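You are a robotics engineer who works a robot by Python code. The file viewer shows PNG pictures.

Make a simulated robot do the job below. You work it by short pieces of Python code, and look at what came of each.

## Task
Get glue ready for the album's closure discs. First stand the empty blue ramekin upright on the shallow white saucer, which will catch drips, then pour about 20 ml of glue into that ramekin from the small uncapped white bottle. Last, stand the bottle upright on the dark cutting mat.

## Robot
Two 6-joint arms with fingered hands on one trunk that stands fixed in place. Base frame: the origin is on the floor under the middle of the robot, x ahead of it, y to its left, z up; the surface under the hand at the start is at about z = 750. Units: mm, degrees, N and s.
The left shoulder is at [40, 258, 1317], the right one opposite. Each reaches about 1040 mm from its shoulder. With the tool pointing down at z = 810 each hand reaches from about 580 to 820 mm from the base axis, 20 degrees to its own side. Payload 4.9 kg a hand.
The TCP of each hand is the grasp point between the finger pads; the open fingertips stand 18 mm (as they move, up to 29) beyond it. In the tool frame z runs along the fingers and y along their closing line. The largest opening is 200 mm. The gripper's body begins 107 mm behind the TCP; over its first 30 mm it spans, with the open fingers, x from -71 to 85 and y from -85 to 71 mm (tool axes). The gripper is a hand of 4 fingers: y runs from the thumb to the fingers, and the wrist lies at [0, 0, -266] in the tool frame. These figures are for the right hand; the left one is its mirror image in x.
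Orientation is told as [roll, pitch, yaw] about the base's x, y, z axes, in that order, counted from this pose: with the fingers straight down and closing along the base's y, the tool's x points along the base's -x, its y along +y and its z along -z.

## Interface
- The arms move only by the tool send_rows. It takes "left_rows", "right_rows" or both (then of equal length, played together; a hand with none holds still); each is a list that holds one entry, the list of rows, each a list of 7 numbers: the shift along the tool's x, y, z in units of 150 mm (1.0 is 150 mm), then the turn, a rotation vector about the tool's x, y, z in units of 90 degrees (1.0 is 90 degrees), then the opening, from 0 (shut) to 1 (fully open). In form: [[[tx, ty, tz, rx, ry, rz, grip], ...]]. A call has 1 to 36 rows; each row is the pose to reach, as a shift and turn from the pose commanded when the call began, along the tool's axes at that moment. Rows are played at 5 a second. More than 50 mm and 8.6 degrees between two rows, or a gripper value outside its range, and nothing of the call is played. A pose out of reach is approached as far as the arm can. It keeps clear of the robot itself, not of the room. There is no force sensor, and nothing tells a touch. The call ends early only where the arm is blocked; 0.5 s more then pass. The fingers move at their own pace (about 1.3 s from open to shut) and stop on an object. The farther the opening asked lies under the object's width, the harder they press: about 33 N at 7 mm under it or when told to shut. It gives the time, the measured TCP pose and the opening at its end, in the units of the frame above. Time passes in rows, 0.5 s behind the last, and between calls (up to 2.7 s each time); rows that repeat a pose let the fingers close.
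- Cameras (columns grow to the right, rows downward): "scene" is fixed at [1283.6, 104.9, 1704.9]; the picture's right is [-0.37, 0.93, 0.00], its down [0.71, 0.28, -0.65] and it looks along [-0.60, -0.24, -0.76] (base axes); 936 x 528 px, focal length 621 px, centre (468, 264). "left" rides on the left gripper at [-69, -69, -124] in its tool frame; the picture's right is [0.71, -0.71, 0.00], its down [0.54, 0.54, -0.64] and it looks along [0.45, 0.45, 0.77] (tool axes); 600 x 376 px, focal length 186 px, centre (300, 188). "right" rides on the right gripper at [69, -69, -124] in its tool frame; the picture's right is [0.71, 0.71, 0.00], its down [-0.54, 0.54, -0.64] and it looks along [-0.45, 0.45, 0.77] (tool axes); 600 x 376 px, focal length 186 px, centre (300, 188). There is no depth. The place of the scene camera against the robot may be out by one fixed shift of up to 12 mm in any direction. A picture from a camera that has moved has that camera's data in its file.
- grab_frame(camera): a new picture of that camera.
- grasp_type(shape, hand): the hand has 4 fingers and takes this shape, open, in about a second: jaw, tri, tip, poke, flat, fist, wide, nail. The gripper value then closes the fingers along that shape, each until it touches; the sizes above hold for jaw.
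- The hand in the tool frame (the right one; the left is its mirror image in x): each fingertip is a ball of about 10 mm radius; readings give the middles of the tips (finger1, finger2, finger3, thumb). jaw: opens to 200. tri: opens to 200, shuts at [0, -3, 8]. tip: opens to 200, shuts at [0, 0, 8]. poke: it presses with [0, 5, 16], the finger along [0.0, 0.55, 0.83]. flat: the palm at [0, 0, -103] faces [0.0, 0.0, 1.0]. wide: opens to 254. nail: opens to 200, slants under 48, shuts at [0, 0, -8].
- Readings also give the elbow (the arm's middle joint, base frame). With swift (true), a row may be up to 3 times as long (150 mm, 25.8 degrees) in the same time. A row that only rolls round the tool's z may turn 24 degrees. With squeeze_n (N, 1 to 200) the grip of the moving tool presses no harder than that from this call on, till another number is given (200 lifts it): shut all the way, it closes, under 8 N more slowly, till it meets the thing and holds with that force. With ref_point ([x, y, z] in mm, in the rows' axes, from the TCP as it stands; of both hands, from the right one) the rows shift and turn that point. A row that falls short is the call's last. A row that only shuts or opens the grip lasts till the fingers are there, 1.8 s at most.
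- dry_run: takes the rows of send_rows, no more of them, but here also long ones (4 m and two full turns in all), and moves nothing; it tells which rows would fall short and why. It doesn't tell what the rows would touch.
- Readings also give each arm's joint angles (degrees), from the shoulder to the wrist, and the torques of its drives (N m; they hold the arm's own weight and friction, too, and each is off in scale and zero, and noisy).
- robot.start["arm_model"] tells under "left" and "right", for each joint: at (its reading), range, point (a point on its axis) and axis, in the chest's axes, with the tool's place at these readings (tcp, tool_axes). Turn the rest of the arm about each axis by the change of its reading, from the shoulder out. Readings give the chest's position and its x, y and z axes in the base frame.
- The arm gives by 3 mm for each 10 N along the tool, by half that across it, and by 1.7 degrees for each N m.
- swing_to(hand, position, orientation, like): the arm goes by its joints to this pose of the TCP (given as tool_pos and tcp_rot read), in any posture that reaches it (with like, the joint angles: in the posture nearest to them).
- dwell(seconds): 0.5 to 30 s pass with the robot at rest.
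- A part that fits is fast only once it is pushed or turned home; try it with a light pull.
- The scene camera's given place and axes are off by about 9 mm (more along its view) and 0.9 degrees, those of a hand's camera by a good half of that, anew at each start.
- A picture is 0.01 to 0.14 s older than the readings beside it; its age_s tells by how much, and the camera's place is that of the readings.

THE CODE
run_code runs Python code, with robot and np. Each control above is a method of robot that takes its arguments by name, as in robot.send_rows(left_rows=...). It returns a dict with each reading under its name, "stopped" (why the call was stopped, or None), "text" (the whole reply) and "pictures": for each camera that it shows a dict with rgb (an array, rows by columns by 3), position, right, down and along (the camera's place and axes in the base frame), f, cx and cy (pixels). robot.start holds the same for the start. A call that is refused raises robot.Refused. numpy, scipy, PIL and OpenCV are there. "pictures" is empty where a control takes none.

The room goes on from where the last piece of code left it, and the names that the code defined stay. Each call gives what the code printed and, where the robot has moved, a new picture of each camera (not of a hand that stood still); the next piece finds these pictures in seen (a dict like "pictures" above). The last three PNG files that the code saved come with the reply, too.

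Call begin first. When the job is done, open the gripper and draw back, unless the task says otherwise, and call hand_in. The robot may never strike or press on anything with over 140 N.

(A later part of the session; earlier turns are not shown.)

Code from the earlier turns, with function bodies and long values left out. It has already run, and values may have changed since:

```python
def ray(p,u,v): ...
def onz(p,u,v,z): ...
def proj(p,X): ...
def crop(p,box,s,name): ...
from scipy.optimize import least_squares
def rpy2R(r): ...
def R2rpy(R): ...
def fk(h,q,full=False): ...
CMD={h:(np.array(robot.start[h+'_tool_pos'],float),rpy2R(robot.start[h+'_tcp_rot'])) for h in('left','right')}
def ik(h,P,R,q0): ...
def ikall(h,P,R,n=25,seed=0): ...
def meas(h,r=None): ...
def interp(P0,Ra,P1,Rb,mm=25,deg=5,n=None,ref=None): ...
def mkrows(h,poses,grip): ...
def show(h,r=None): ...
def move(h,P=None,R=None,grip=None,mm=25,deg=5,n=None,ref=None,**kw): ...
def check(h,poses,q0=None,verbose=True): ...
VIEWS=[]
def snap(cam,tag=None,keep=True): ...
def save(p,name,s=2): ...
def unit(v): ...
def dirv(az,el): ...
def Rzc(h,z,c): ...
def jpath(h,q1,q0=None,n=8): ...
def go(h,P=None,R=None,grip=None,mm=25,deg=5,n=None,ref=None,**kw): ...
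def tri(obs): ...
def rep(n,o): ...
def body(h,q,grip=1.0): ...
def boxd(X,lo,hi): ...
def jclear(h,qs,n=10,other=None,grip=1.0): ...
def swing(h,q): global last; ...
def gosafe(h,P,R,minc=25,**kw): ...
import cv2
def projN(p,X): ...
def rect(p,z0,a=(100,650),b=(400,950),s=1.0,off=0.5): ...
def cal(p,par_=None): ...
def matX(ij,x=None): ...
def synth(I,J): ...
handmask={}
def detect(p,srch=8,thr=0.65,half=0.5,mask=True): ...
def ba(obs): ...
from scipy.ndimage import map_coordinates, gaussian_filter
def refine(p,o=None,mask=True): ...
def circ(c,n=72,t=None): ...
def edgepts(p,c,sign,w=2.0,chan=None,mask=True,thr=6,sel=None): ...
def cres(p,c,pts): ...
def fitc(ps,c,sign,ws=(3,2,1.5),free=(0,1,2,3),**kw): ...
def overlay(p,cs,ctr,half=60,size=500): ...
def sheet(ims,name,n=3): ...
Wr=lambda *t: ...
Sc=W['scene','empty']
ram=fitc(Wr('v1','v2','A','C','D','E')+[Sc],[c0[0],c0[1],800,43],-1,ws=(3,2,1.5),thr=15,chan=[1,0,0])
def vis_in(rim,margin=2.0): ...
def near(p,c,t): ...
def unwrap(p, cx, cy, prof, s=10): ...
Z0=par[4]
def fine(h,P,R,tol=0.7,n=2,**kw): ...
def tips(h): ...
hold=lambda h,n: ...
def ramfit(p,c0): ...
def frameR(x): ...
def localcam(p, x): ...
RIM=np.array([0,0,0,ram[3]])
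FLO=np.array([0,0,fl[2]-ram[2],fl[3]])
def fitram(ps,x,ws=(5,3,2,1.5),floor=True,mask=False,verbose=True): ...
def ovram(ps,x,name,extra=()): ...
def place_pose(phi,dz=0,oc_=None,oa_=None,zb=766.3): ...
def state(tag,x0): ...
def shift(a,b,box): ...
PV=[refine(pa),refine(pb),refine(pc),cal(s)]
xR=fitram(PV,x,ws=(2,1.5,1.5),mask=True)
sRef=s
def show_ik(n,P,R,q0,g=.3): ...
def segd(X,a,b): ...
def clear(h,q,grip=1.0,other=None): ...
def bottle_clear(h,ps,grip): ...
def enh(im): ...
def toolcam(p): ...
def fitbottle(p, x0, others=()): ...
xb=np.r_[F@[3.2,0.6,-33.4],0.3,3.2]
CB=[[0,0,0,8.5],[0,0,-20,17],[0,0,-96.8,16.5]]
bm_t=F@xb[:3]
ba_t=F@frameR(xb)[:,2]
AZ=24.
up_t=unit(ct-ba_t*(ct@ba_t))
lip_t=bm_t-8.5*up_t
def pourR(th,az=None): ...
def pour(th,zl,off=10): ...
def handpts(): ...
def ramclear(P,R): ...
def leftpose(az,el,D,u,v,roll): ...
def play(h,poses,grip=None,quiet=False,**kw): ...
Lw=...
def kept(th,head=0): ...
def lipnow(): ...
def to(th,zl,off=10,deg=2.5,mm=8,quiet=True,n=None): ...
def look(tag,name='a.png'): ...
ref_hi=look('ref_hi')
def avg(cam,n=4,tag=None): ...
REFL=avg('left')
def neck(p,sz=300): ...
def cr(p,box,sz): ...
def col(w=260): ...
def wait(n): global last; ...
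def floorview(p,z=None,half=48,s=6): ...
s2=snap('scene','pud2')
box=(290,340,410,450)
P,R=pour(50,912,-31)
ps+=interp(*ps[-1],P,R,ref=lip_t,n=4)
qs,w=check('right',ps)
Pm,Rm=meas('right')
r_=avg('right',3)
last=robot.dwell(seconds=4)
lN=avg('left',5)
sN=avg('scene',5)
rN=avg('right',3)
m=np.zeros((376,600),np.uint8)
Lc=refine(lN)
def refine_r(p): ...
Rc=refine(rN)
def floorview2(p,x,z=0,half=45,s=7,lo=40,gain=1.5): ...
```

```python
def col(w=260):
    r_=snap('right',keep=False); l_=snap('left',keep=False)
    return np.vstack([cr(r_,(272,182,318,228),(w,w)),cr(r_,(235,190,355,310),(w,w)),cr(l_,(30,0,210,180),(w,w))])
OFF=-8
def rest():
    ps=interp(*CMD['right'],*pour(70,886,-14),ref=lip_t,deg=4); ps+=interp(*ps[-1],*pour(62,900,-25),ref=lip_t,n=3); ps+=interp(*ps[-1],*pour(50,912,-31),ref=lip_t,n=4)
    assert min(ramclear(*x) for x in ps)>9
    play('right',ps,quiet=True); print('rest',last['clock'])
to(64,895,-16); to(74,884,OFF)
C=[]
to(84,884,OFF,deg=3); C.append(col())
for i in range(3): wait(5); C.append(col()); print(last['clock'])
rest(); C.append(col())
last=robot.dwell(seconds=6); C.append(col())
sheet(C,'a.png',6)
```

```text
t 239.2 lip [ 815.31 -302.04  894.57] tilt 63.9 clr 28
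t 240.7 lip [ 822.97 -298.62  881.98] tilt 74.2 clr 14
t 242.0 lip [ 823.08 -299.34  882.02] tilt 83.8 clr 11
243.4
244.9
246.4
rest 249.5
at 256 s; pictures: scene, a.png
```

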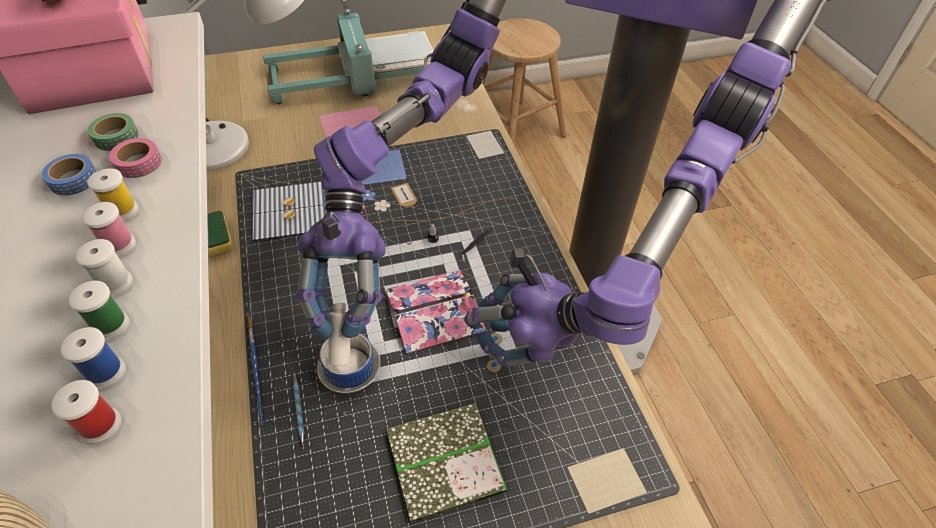

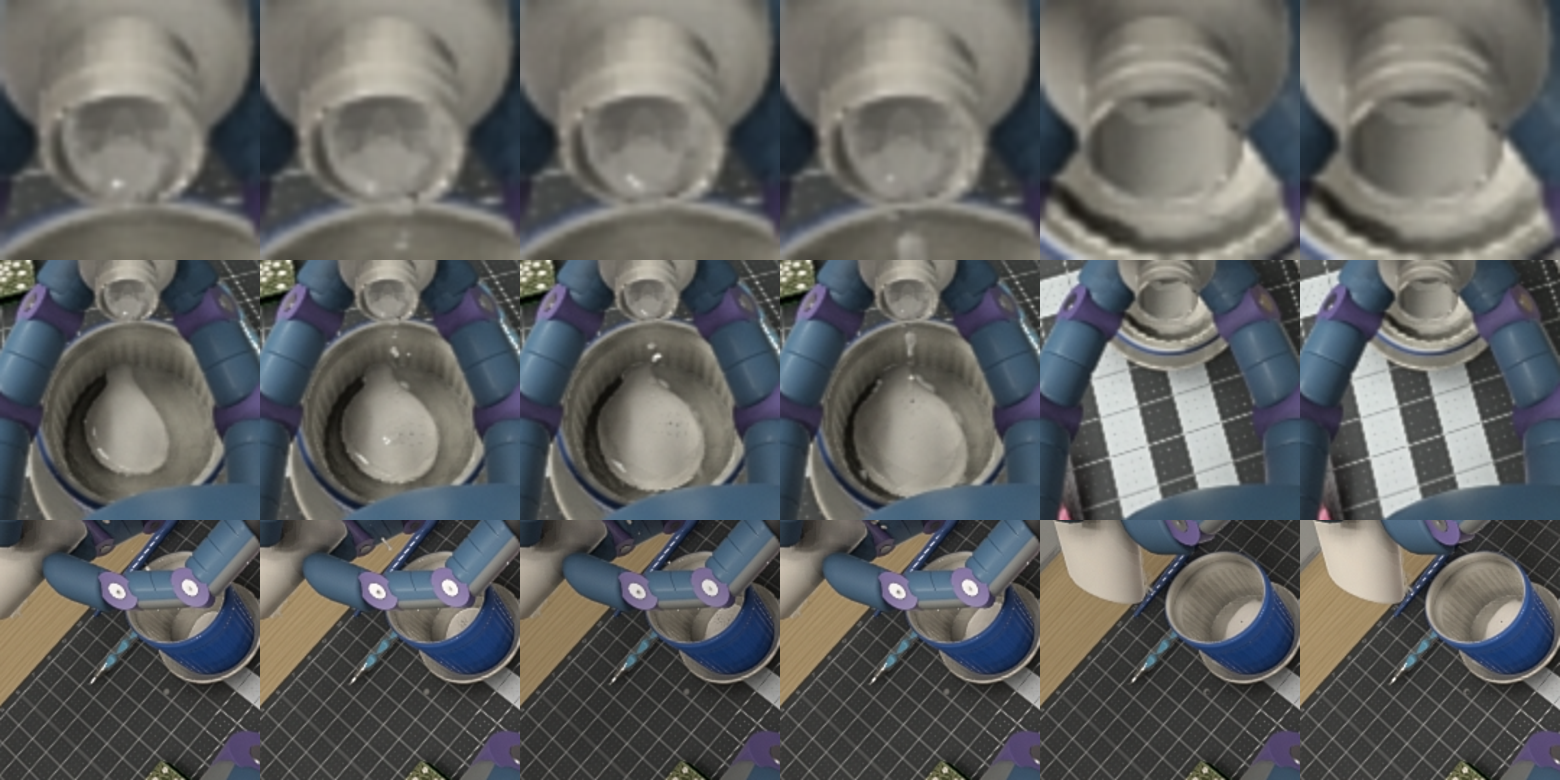

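```python
def measure(tag):
    lN=avg('left',5); sN=avg('scene',5)
    to(68,900,-6)
    rN=avg('right',3); l2=avg('left',3)
    to(50,912,-31,deg=4)
    Lc=refine(lN); Rc=refine(rN)
    sheet([floorview2(Rc,xR,2,gain=1.3),floorview2(Lc,xR,gain=1.3),floorview2(cal(sN),xR,gain=1.3)],'a.png')
    sheet([cr(lN,(20,0,220,160),(800,640)),cr(sN,(280,320,420,432),(800,640))],'b.png',2)
    return Rc,Lc,cal(sN)
last=robot.dwell(seconds=12)
M1=(Rc,Lc)
M2=measure('m2')
```

```text
t 276.3 lip [ 824.22 -299.26  900.16] tilt 67.8 clr 34
t 278.8 lip [ 803.09 -309.49  911.2 ] tilt 50.1 clr 24
at 279 s; pictures: scene, a.png, b.png
```

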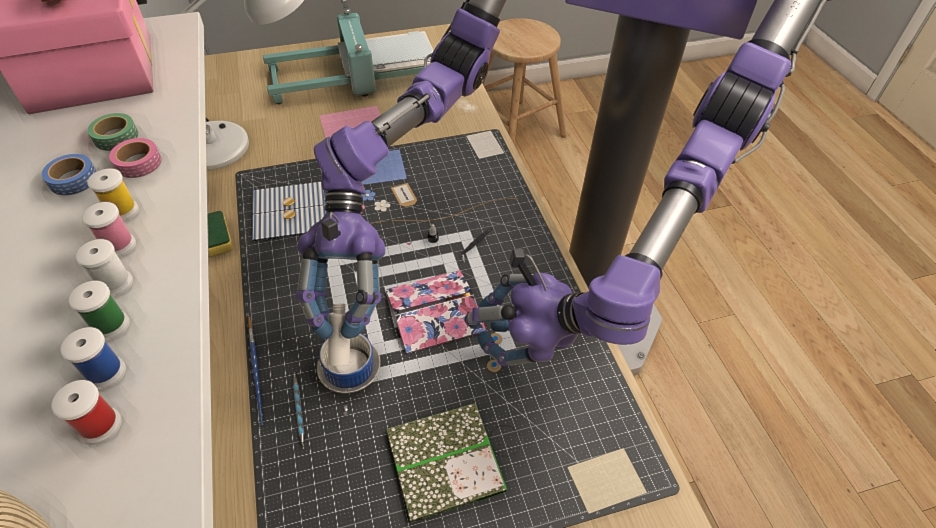

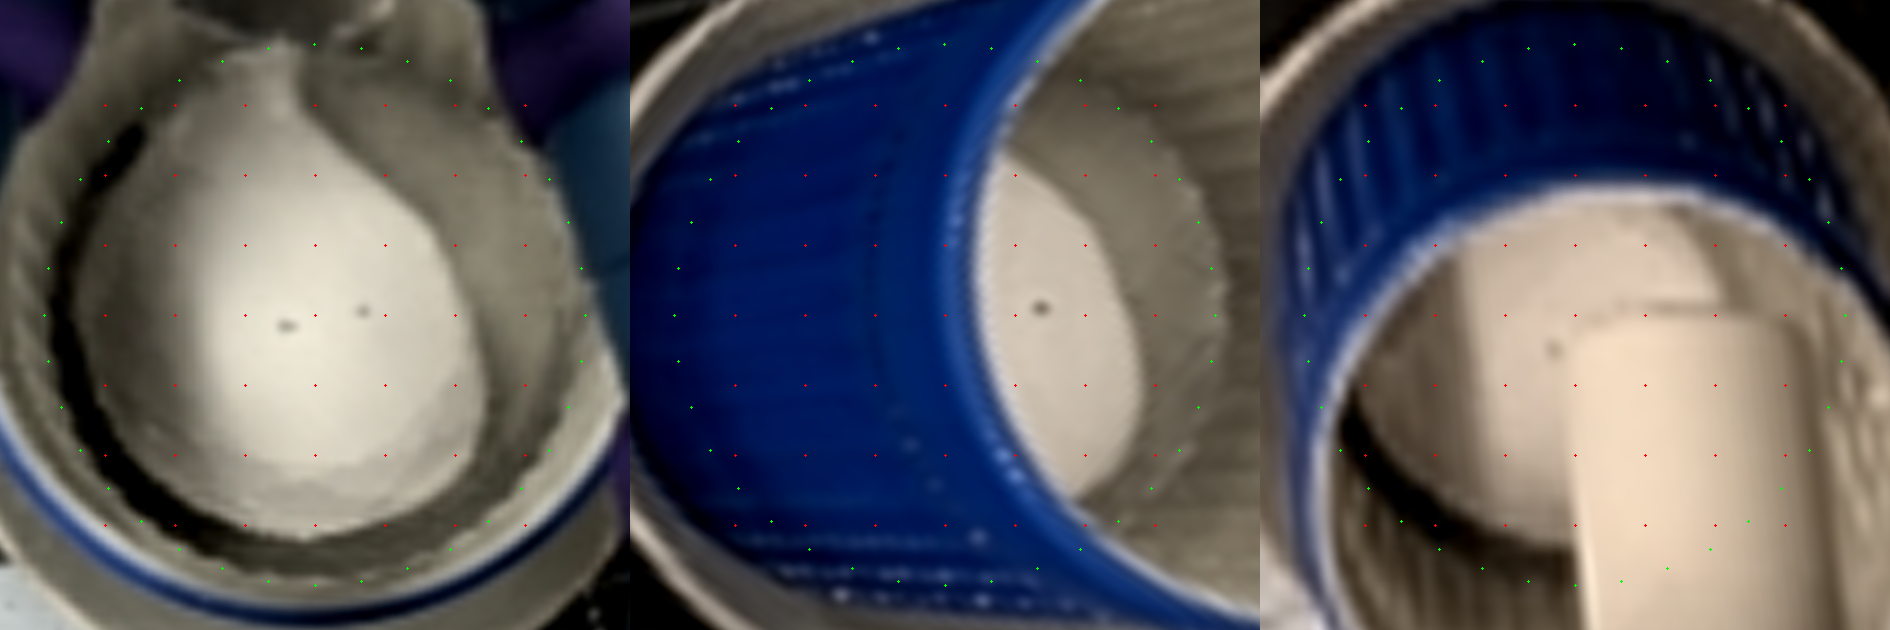

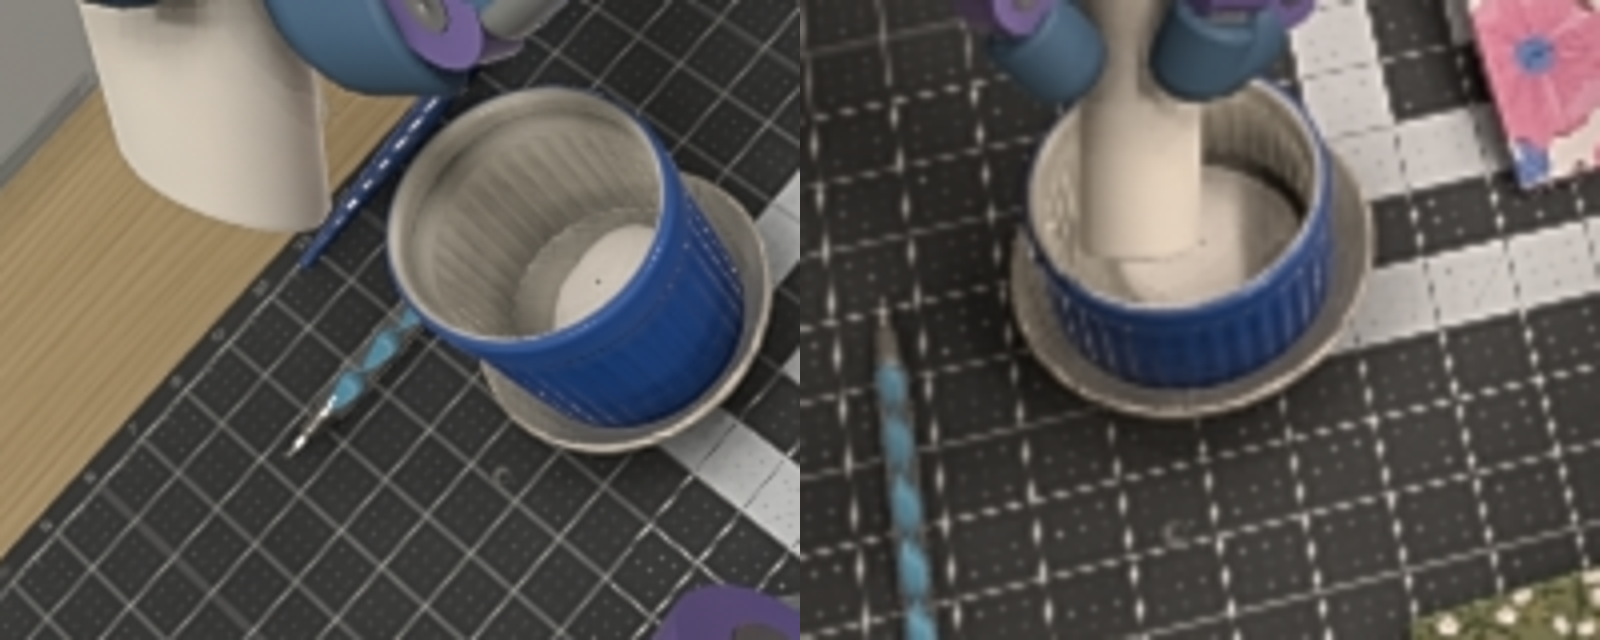

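```python
V={ (p['cam'],p['tag']):p for p in VIEWS}
Rc,Lc,Sn=M2
def rimfit(p,x0,free=(0,1,2),mask=False):
    x=np.array(x0,float); free=list(free)
    for w in (2,1.5):
        e=edgepts(localcam(p,x),RIM,-1,w,chan=[1,0,0],mask=mask,thr=12)
        def f(y):
            z=x.copy(); z[free]=y; return np.r_[cres(localcam(p,z),RIM,e),(z[:3]-x0[:3])/1.5*0.3]
        x[free]=least_squares(f,x[free],loss='cauchy',f_scale=.3).x
    return x
# floor edge in the empty ramekin, views from steep to flat
REFLc=refine(REFL)
EV=[(q,rimfit(q,xR)) for q in PV+[Lw,REFLc,refine(ref_hi[0])]]
for q,x in EV: print(q['cam'],x)
E0=[(q,np.r_[ram[:3],0,0]) for q in Wr('v2','A','C','E')+[refine(V['right','G']),refine(V['right','F'])]]
E0=[(q,rimfit(q,x)) for q,x in E0]
lc=[localcam(q,x) for q,x in EV[:-1]+E0]
for q in lc:
    c=fitc([q],FLO,0,ws=(2,1.5),free=(3,),thr=3,sel=vis_in(RIM,5),mask=False)
    print('     elev',np.degrees(np.arctan2(q['position'][2]+39,np.linalg.norm(q['position'][:2])+38)).round(), q['cam'])
flo2=fitc(lc,FLO,0,ws=(2,1.5),free=(2,3),thr=3,sel=vis_in(RIM,5),mask=False)
xr_,xl_,xs_=rimfit(Rc,xR),rimfit(Lc,xR),rimfit(Sn,xR); print(xr_,xl_,xs_)
def pix(p,px,py,z):
    X=np.array([0,0,FLO[2]+z])+(px/7-45)*dirv(AZ-90,0)-(py/7-45)*dirv(AZ,0); return projN(localcam(p,xR),X)[0]
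for use in (0,1):
    a,b,c=(localcam(Rc,xr_),localcam(Lc,xl_),localcam(Sn,xs_)) if use else (localcam(Rc,xR),localcam(Lc,xR),localcam(Sn,xR))
    print('A',tri([(a,*pix(Rc,363,311,2)),(b,*pix(Lc,411,308,0))]))
    print('B',tri([(a,*pix(Rc,287,326,2)),(c,*pix(Sn,294,350,0))]))
```

```text
right [ 831.07 -296.14  813.98    0.12   -1.7 ]
right [ 830.86 -296.48  814.15    0.12   -1.7 ]
right [ 830.75 -296.03  813.53    0.12   -1.7 ]
scene [ 830.6  -295.9   814.26    0.12   -1.7 ]
left [ 830.59 -295.6   814.81    0.12   -1.7 ]
left [ 830.53 -295.42  815.37    0.12   -1.7 ]
right [ 830.47 -296.    812.03    0.12   -1.7 ]
[  0.     0.   -38.8   38.72] n [26] mad 0.39
     elev 53.0 right
[  0.    0.  -38.8  38.8] n [31] mad 0.38
     elev 57.0 right
[  0.    0.  -38.8  38.5] n [46] mad 0.27
     elev 71.0 right
[  0.     0.   -38.8   38.35] n [19] mad 0.36
     elev 55.0 scene
[  0.     0.   -38.8   39.51] n [19] mad 0.2
     elev 36.0 left
[  0.     0.   -38.8   39.58] n [20] mad 0.23
     elev 36.0 left
[  0.     0.   -38.8   38.23] n [24] mad 0.25
     elev 46.0 right
[  0.     0.   -38.8   38.52] n [25] mad 0.24
     elev 51.0 right
[  0.     0.   -38.8   38.72] n [24] mad 0.21
     elev 45.0 right
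[  0.     0.   -38.8   38.64] n [32] mad 0.24
     elev 66.0 right
[  0.    0.  -38.8  38.4] n [24] mad 0.2
     elev 39.0 right
[  0.     0.   -38.8   38.68] n [31] mad 0.22
     elev 54.0 right
[  0.     0.   -38.29  38.41] n [28, 32, 46, 19, 22, 21, 22, 25, 25, 35, 24, 28] mad 0.31
[ 830.85 -295.49  810.98    0.12   -1.7 ] [ 830.71 -295.51  815.29    0.12   -1.7 ] [ 830.05 -296.07  813.56    0.12   -1.7 ]
A (array([  2.78,  -6.19, -33.29]), [array([-0. , -0.1]), array([ 0.1, -0. ])])
B (array([ -3.44,   2.71, -34.24]), [array([ 0.1, -0. ]), array([ 0., -0.])])
A (array([  3.18,  -6.76, -34.14]), [array([0. , 0.2]), array([-0.2,  0.1])])
B (array([ -2.98,   2.37, -33.9 ]), [array([ 0., -0.]), array([ 0., -0.])])
at 279 s; pictures: none, as the robot has not moved
```

```python
def parea(poly,s=7):
    p=np.array(poly,float)/s; return 0.5*abs((p[:,0]*np.roll(p[:,1],1)-p[:,1]*np.roll(p[:,0],1)).sum())
print(parea([(230,55),(295,55),(305,110),(360,170),(430,230),(465,310),(487,400),(470,475),(400,515),(310,538),(220,520),(140,460),(90,380),(75,300),(95,220),(150,140)]))
to(64,895,-16,deg=4); to(75,885,OFF,deg=4)
C=[]
for th in (78.7,79.7,80.7):
    to(th,885,OFF); wait(7); C.append(col())
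to(86.7,886,OFF,deg=3)
for i in range(3): wait(6); C.append(col()); print(last['clock'])
rest()
sheet(C,'c.png',6)
to(35,925,-24)
last=robot.dwell(seconds=20)
lN=avg('left',4); sN=avg('scene',4)
sheet([cr(lN,(20,0,220,160),(800,640)),cr(sN,(280,320,420,432),(800,640))],'b.png',2)
```

```text
2778.0102040816328
t 283.0 lip [ 816.34 -304.59  894.69] tilt 63.9 clr 28
t 284.2 lip [ 825.04 -298.89  884.35] tilt 75.1 clr 16
t 285.2 lip [ 823.95 -298.93  885.17] tilt 78.5 clr 16
t 287.8 lip [ 823.58 -299.21  884.44] tilt 79.7 clr 15
t 290.4 lip [ 823.71 -299.29  883.94] tilt 80.7 clr 14
t 293.1 lip [ 825.28 -300.12  885.18] tilt 86.5 clr 13
294.5
296.2
297.9
rest 301.2
t 303.3 lip [ 807.68 -307.77  924.09] tilt 34.9 clr 19
at 323 s; pictures: scene, right, c.png, b.png
```

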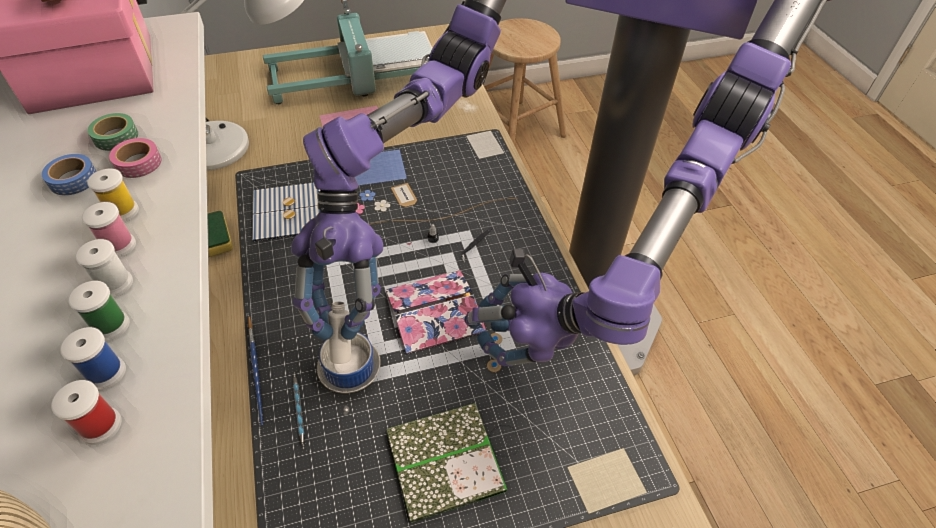

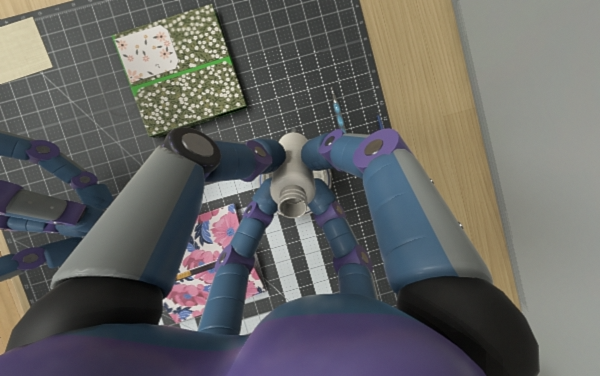

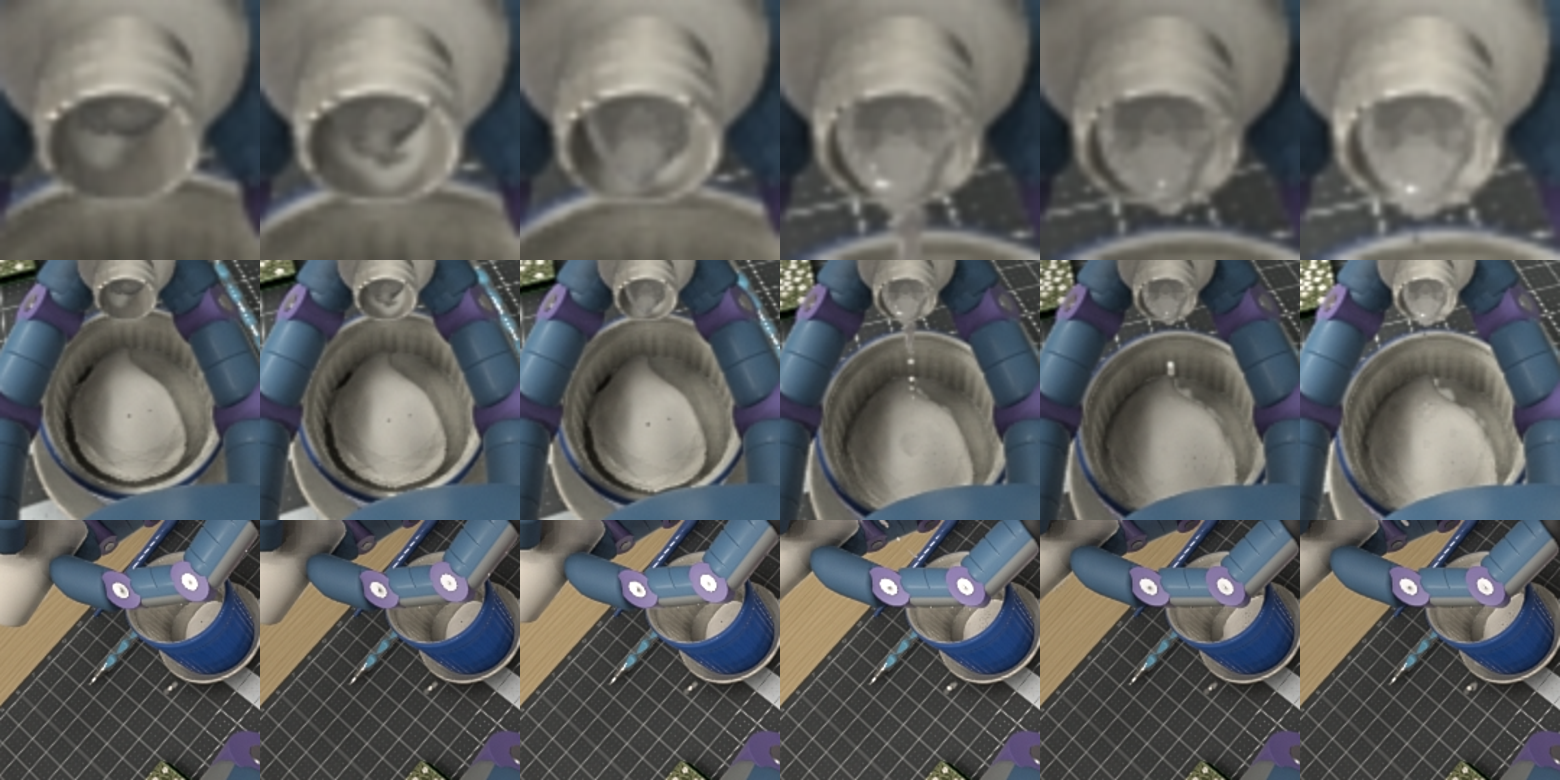

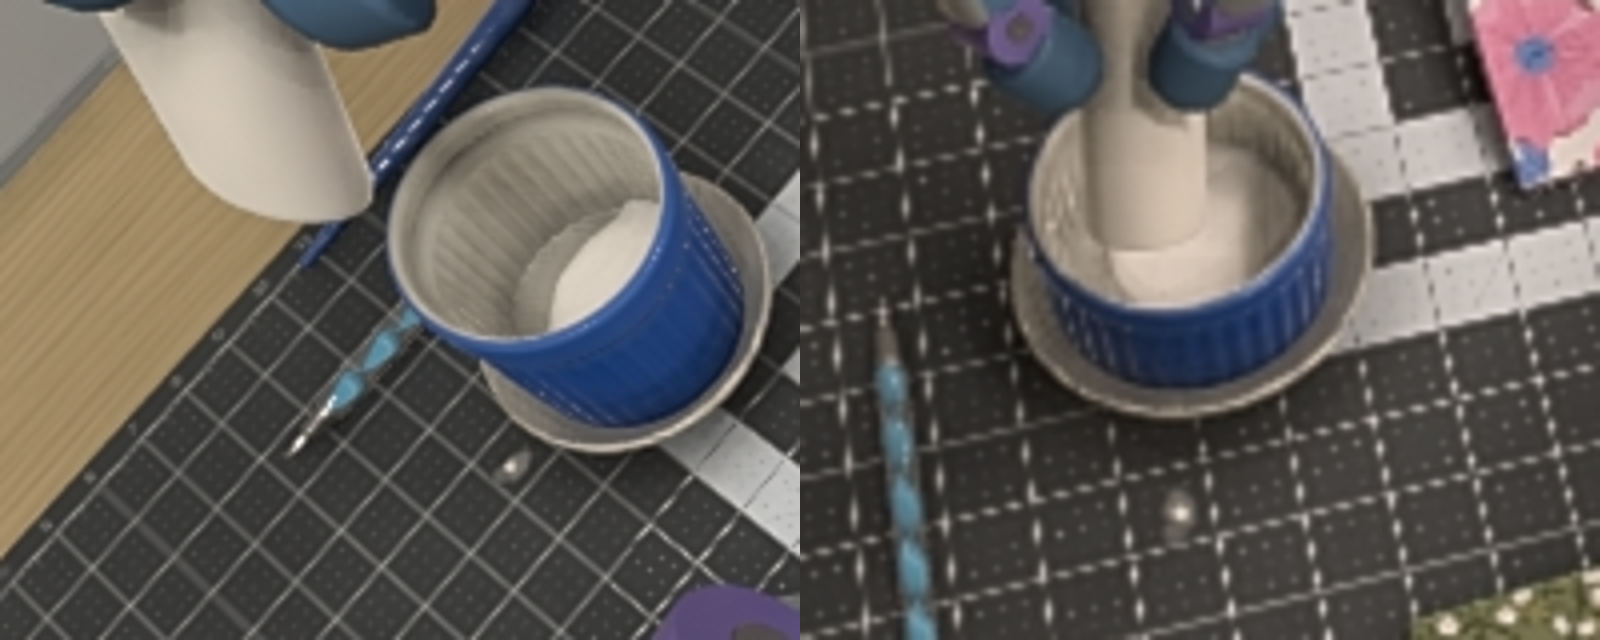

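```python
V={ (p['cam'],p['tag']):p for p in VIEWS}
rN=avg('right',3)
seq=[('B3',V['right','B3']),('hi',V['right','ref_hi']),('n60',V['right','n60']),('pud',V['right','pud']),('pud3',V['right','pud3']),('pud4',V['right','pud4']),('M1',M1[0]),('M2',M2[0]),('now',rN)]
tc0=fitbottle(V['right','B3'],xb)[0]
ims=[]
for n,p in seq:
    q=dict(tc0); q['rgb']=p['rgb']; lc_=localcam(q,xb)
    print(n,end=' ')
    bs=fitc([lc_],[0,0,-96.8,16.5],0,ws=(3,2),free=(0,1),mask=False,thr=10,sel=lambda p,c,t: np.cos(t-np.arctan2(p['position'][1],p['position'][0]))>0.62)
    print('   ',end=' ')
    mm_=fitc([lc_],[0,0,0,8.6],0,ws=(2,1.5),free=(0,1),mask=False,thr=6)
    ims.append(cr(p,(265,122,325,227),(200,350)))
sheet(ims,'a.png',9)
print('camera side in the bottle frame',unit(lc_['position'][:2]))
```

```text
B3 [ -0.74  -1.49 -96.8   16.5 ] n [21] mad 0.19
    [-1.12 -0.16  0.    8.6 ] n [65] mad 0.29
hi [ -1.1   -1.77 -96.8   16.5 ] n [20] mad 0.14
    [-0.47 -0.57  0.    8.6 ] n [66] mad 0.43
n60 [ -1.17  -1.78 -96.8   16.5 ] n [21] mad 0.2
    [-0.15 -0.34  0.    8.6 ] n [68] mad 0.26
pud [ -1.2   -1.71 -96.8   16.5 ] n [21] mad 0.21
    [-0.67  0.1   0.    8.6 ] n [49] mad 0.22
pud3 [ -1.17  -1.75 -96.8   16.5 ] n [21] mad 0.13
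    [-0.94  0.25  0.    8.6 ] n [54] mad 0.39
pud4 [ -1.21  -1.67 -96.8   16.5 ] n [21] mad 0.18
    [-0.75  0.38  0.    8.6 ] n [62] mad 0.37
M1 [ -1.21  -1.63 -96.8   16.5 ] n [21] mad 0.17
    [-0.83  0.53  0.    8.6 ] n [66] mad 0.39
M2 [ -1.34  -1.47 -96.8   16.5 ] n [21] mad 0.2
    [-0.75  0.63  0.    8.6 ] n [48] mad 0.28
now [ -1.3   -1.29 -96.8   16.5 ] n [21] mad 0.18
    [-0.58  1.39  0.    8.6 ] n [45] mad 0.33
camera side in the bottle frame [0.7  0.71]
at 323 s; pictures: a.png
```

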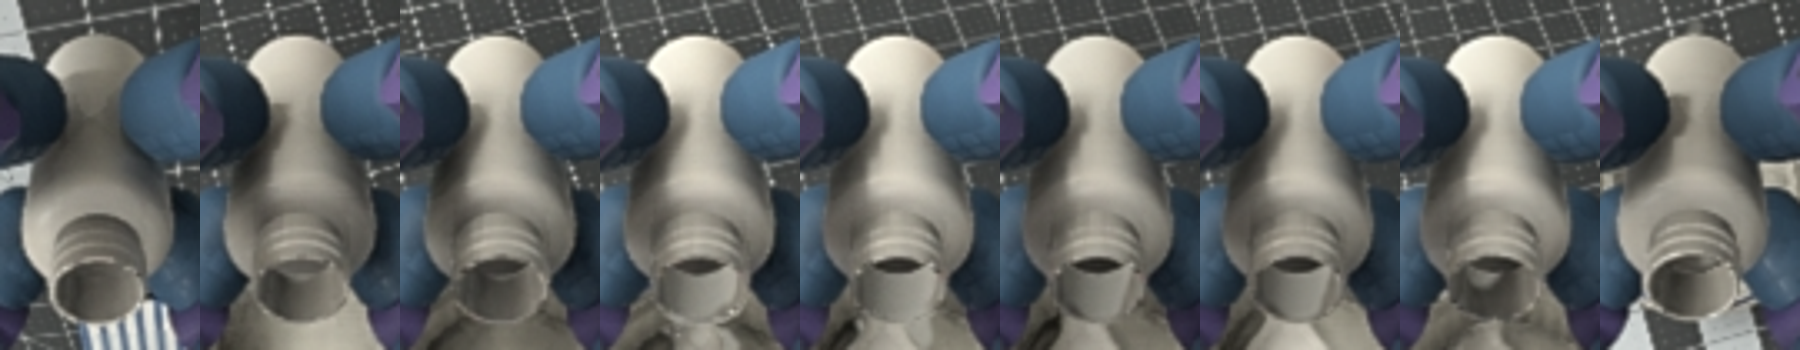

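```python
Rup=pourR(0,40); Pup=np.array([752,-362,885.])
mid=(np.array([790,-330,908.]),pourR(15,30))
ps=interp(*CMD['right'],*mid,mm=8,deg=3); ps+=interp(*mid,Pup,Rup,mm=8,deg=3)
qs,w=check('right',ps); print(min(ramclear(*x) for x in ps),clear('right',qs[-1],.15))
assert w<.5 and min(ramclear(*x) for x in ps)>9
play('right',ps)
last=robot.dwell(seconds=3)
rN=avg('right',5); lN=avg('left',5); sN=avg('scene',6)
Rc,Lc,Sn=refine(rN),refine(lN),cal(sN); M3=(Rc,Lc,Sn)
sheet([floorview2(Rc,xR,4,gain=1.3),floorview2(Lc,xR,4,gain=1.3),floorview2(Sn,xR,4,gain=1.3)],'a.png')
sheet([overlay(localcam(q,xR),[],[0,0,-20],50,630) for q in M3],'b.png')
```

```text
worst 0.0 maxstep 4.0 min [  38.    9.    0.   51.   47. -121.  131.] max [ 50.  10.   0.  67.  50. -88. 137.] end [  50.    9.    0.   51.   47. -121.  131.] elbow [ 343. -316. 1105.]
11.851353856886568 {'shelf': 63, 'brack': 67, 'cab': 228, 'lamp': 218, 'table': 110}
right t 326.5 pos [ 752.3 -362.4  885.1] rpy [0.3, 3.3, 174.9] err [ 0.3 -0.4  0.1] [-0.01 -0.1  -0.06] w 34.9 q [49.8, 9.0, 0.0, 51.1, 47.3, -121.2, 130.9] stop None
at 332 s; pictures: scene, right, a.png, b.png
```

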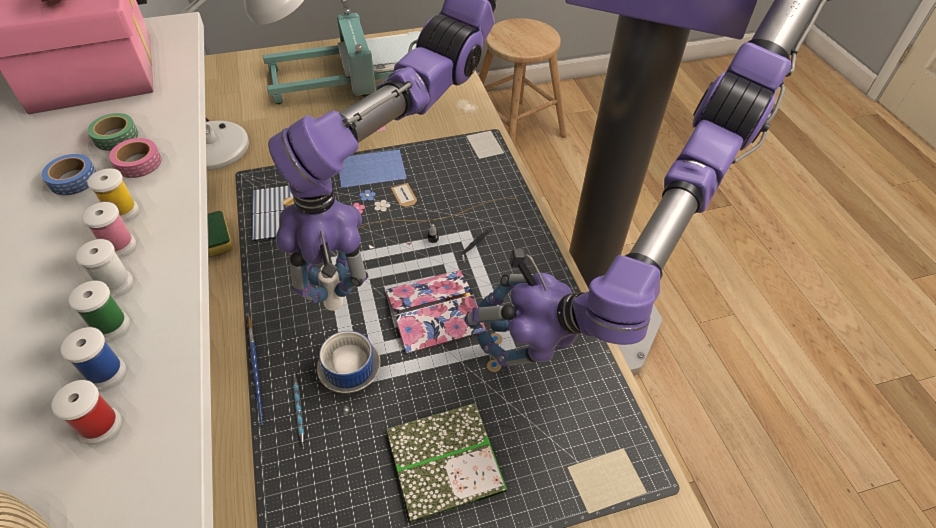

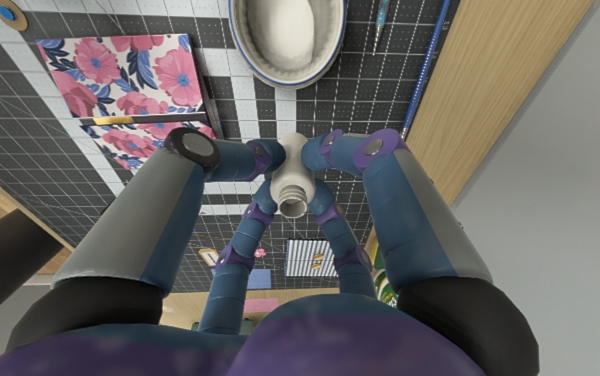

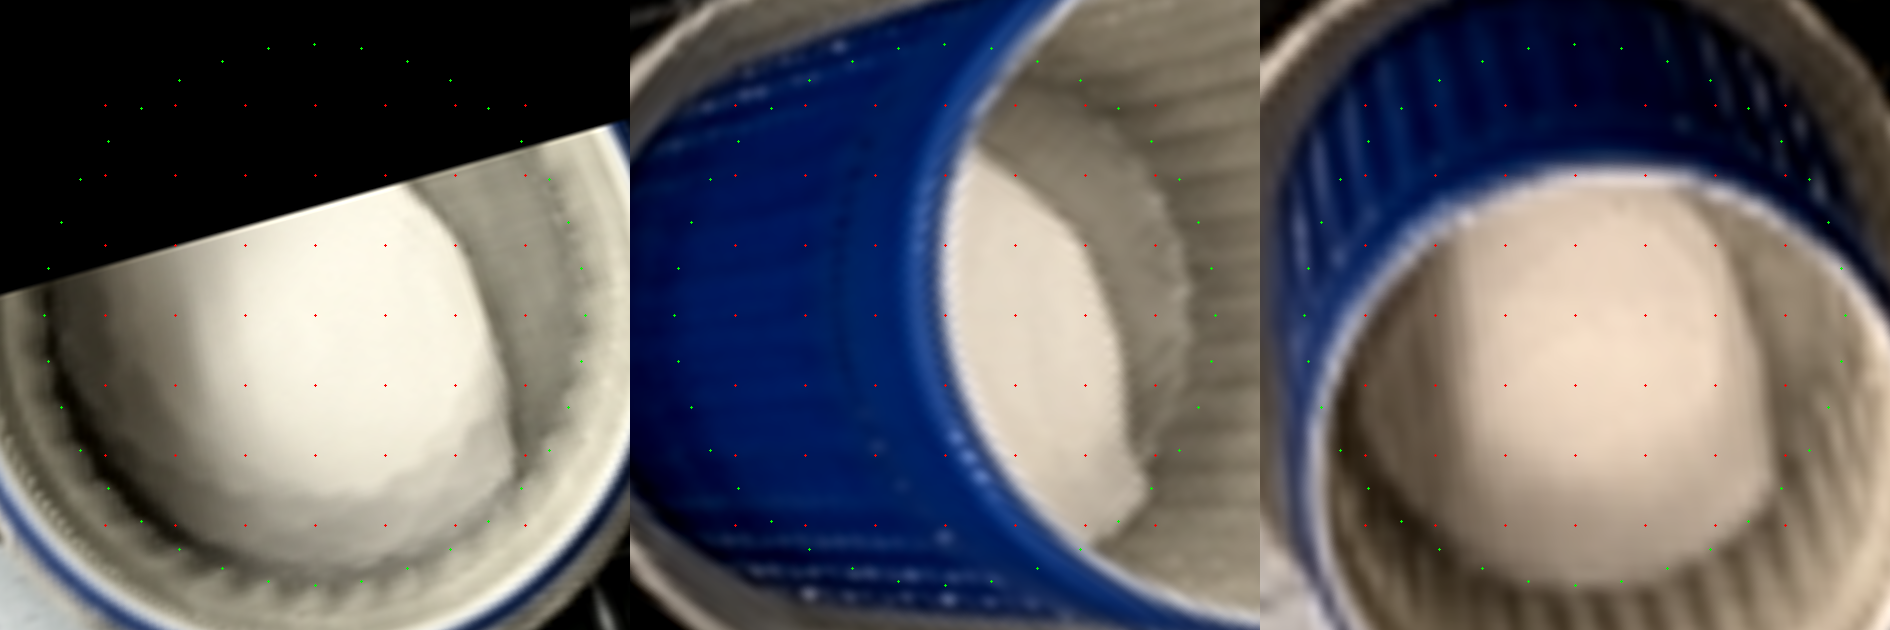

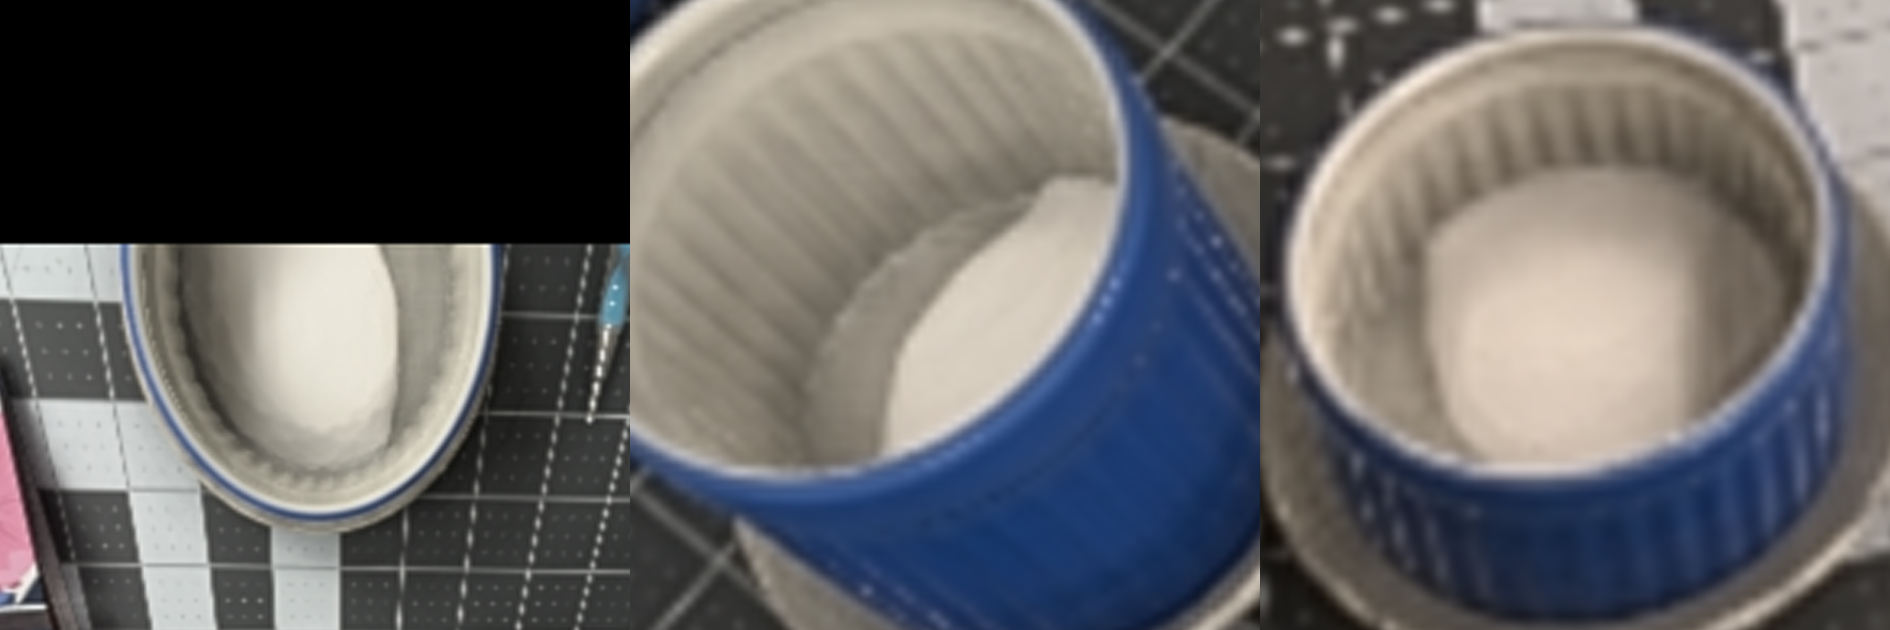

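```python
go('right',Pup+np.r_[30*dirv(40,0)[:2],18]*[0,0,1]+np.r_[22*dirv(40,0)[:2],0],pourR(8,40),mm=8,deg=3,quiet=True); print(ramclear(*meas('right')))
rT=refine(avg('right',5)); xt=rimfit(rT,xR); print(xt)
go('right',Pup,Rup,mm=8,deg=3,quiet=True)
def plane(p,x,z,A,B):
    X=np.array([0,0,FLO[2]+z])+A[...,None]*dirv(AZ-90,0)+B[...,None]*dirv(AZ,0)
    uv=projN(localcam(p,x),X)[0]
    return map_coordinates(p['rgb'].astype(float).mean(2),[uv[...,1]-.5,uv[...,0]-.5],order=1)
import matplotlib; matplotlib.use('Agg')
```

```text
21.760007512017197
[ 830.77 -295.98  812.87    0.12   -1.7 ]
Traceback (most recent call last):
  File "code67", line 9, in <module>
    import matplotlib; matplotlib.use('Agg')
    ^^^^^^^^^^^^^^^^^
ModuleNotFoundError: No module named 'matplotlib'
at 339 s; pictures: scene
```

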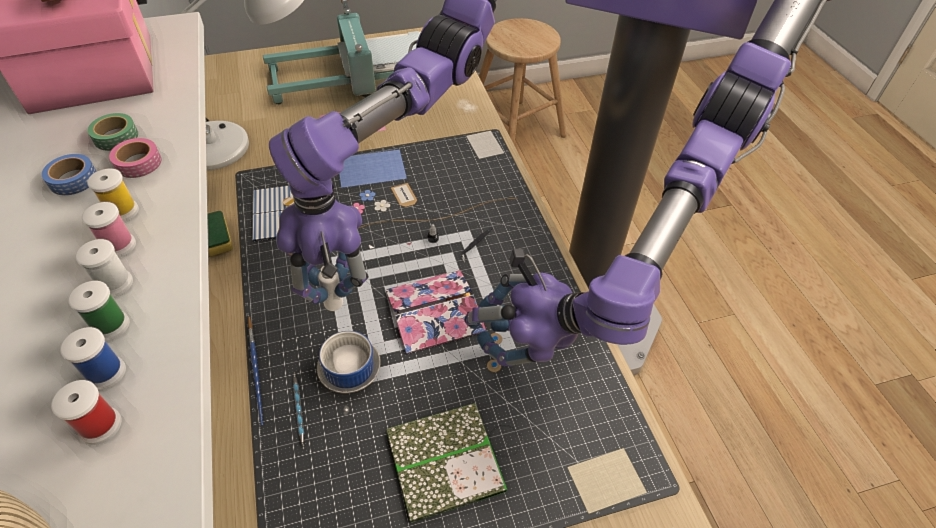

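```python
S0=cal(sRef); xs0=rimfit(S0,xR); xs1=rimfit(Sn,xR); xl1=rimfit(Lc,xR); xl0=rimfit(REFLc,xR); print(xs0,xs1,xl0,xl1)
a=np.arange(-26,-4,1.); b=np.arange(-12,12,1.); A,B=np.meshgrid(a,b)
print(a)
for n,p,x,z in (('empty scene',S0,xR,0),('now scene',Sn,xR,5),('empty top',PV[2],xR,0),('now top',rT,xt,5),('now top2',Rc,xR,5)):
    pr=plane(p,x,z,A,B).mean(0); g=np.gradient(pr); i=g.argmax(); w=np.clip(g-g.max()*.5,0,None)
    print(n,pr.round().astype(int),'edge',round((a*w).sum()/w.sum(),2))
sheet([floorview2(rT,xt,3,gain=1.3),floorview2(PV[2],xR,0,gain=1.3),floorview2(S0,xR,0,gain=1.3)],'a.png')
# wall unwrapped: rows = height over floor
def wall(p,x,t0,t1,r=38.6,s=12):
    t=np.radians(np.linspace(t0,t1,900)); z=np.arange(16,-6,-1/s)
    X=np.stack([np.outer(np.ones_like(z),r*np.cos(t)),np.outer(np.ones_like(z),r*np.sin(t)),np.outer(z+FLO[2],np.ones_like(t))],-1)
    uv=projN(localcam(p,x),X)[0]
    im=cv2.remap(np.clip((p['rgb']-60.)*1.6,0,255).astype(np.uint8),(uv[...,0]-.5).astype(np.float32),(uv[...,1]-.5).astype(np.float32),cv2.INTER_CUBIC)
    for k in (0,5,10): im[int((16-k)*s),::20]=(255,0,0)
    return im
sheet([wall(S0,xR,130,290),wall(Sn,xR,130,290),wall(REFLc,xl0,230,370),wall(Lc,xl0,230,370)],'b.png',2)
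```

```text
[ 830.6  -295.9   814.26    0.12   -1.7 ] [ 830.41 -296.01  814.08    0.12   -1.7 ] [ 830.53 -295.42  815.37    0.12   -1.7 ] [ 830.59 -295.46  815.42    0.12   -1.7 ]
[-26. -25. -24. -23. -22. -21. -20. -19. -18. -17. -16. -15. -14. -13. -12. -11. -10.  -9.  -8.  -7.  -6.  -5.]
empty scene [ 92  92  94  96  95  96  98 100 102 105 108 111 115 119 125 133 141 148 153 157 160 161] edge -10.67
now scene [109 110 111 109 109 112 116 123 134 145 156 168 176 182 186 189 193 195 197 199 201 202] edge -16.75
empty top [ 58  59  61  64  67  71  76  81  85  89  93  97 103 109 115 121 126 130 135 139 143 147] edge -13.46
now top [ 88  94  99 105 112 118 124 130 137 144 153 163 173 181 188 194 198 201 203 205 207 208] edge -16.91
now top2 [ 90  99 103 107 112 122 127 132 147 156 165 173 187 193 198 204 209 213 217 219 221 223] edge -18.28
at 339 s; pictures: a.png, b.png
```

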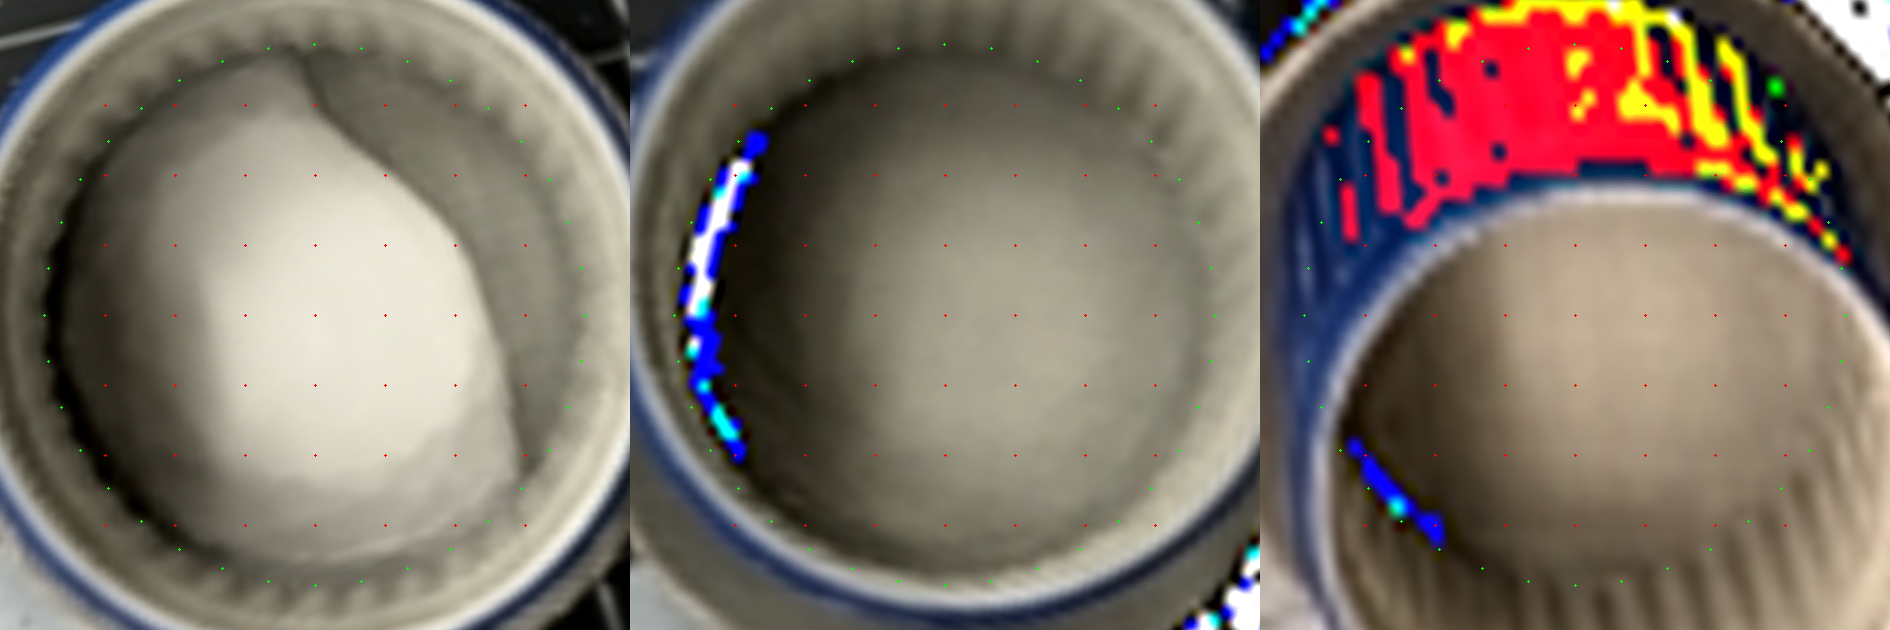

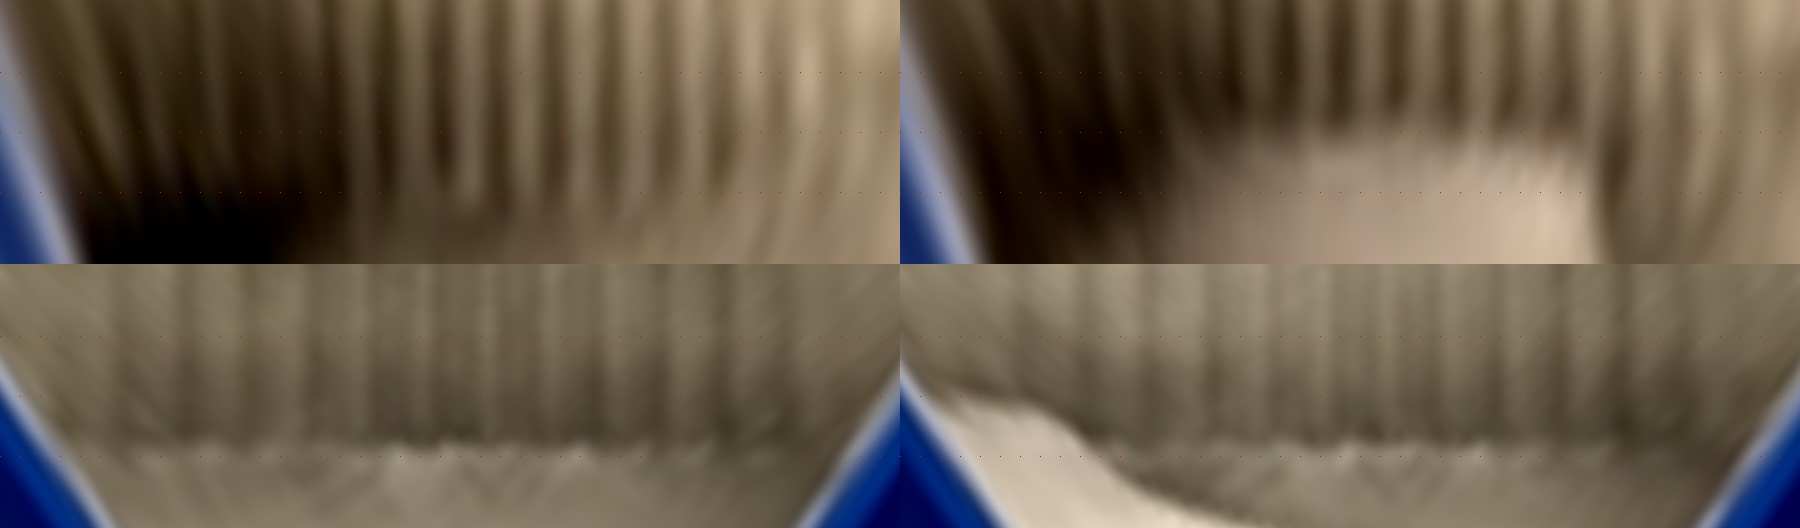

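```python
unc=parea([(300,55),(330,120),(400,180),(460,250),(495,350),(520,470),(565,400),(580,300),(560,200),(490,110),(400,65)]); print(unc,np.pi*38**2-unc)
Rset=pourR(0,35); base_t=bm_t-97.7*ba_t
Pset=np.array([704,-448,Z0])-Rset@base_t; print(Pset)
gosafe('right',Pset+[0,0,45],Rset,mm=12)
go('right',Pset+[0,0,8],Rset,mm=6)
r_=avg('right',3); l_=avg('left',3); s_=avg('scene',3)
Pm,Rm=meas('right'); M=Pm+Rm@(bm_t-0.9*ba_t); ax=Rm@ba_t; xw=np.r_[M,-np.degrees(ax[1]),np.degrees(ax[0])]; print(xw)
sheet([overlay(localcam(q,xw),CB,[0,0,-50],60,600) for q in (cal(r_),refine(l_),cal(s_))],'a.png')
```

```text
854.591836734694 3681.867955048967
[ 702.76 -447.35  815.38]
{'shelf': 62, 'brack': 61, 'cab': 154, 'lamp': 156, 'table': 86, 'other': 138}
worst 0.0 maxstep 1.3 min [  41.   10.    0.   52.   48. -123.  131.] max [  49.   18.    0.   60.   56. -122.  134.] end [  41.   18.    0.   60.   56. -123.  134.] elbow [ 299. -373. 1072.]
right t 340.9 pos [ 702.7 -448.6  858.3] rpy [0.4, 3.3, 170.1] err [-0.06 -1.25 -2.08] [-0.12 -0.08  0.13] w 34.9 q [41.1, 17.9, 0.0, 60.1, 55.7, -122.8, 133.3] stop None
worst 0.0 maxstep 1.0 min [  41.   17.    0.   56.   51. -122.  129.] max [  41.   18.    0.   59.   55. -116.  133.] end [  41.   17.    0.   56.   51. -116.  129.] elbow [ 297. -369. 1068.]
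right t 342.6 pos [ 702.6 -447.5  823.9] rpy [0.4, 3.2, 170.2] err [-0.16 -0.15  0.52] [-0.1   0.02  0.23] w 34.9 q [40.6, 17.2, 0.0, 55.9, 51.1, -115.8, 128.7] stop None
[ 703.85 -448.09  856.53   -0.1     0.02]
at 343 s; pictures: scene, right, a.png
```

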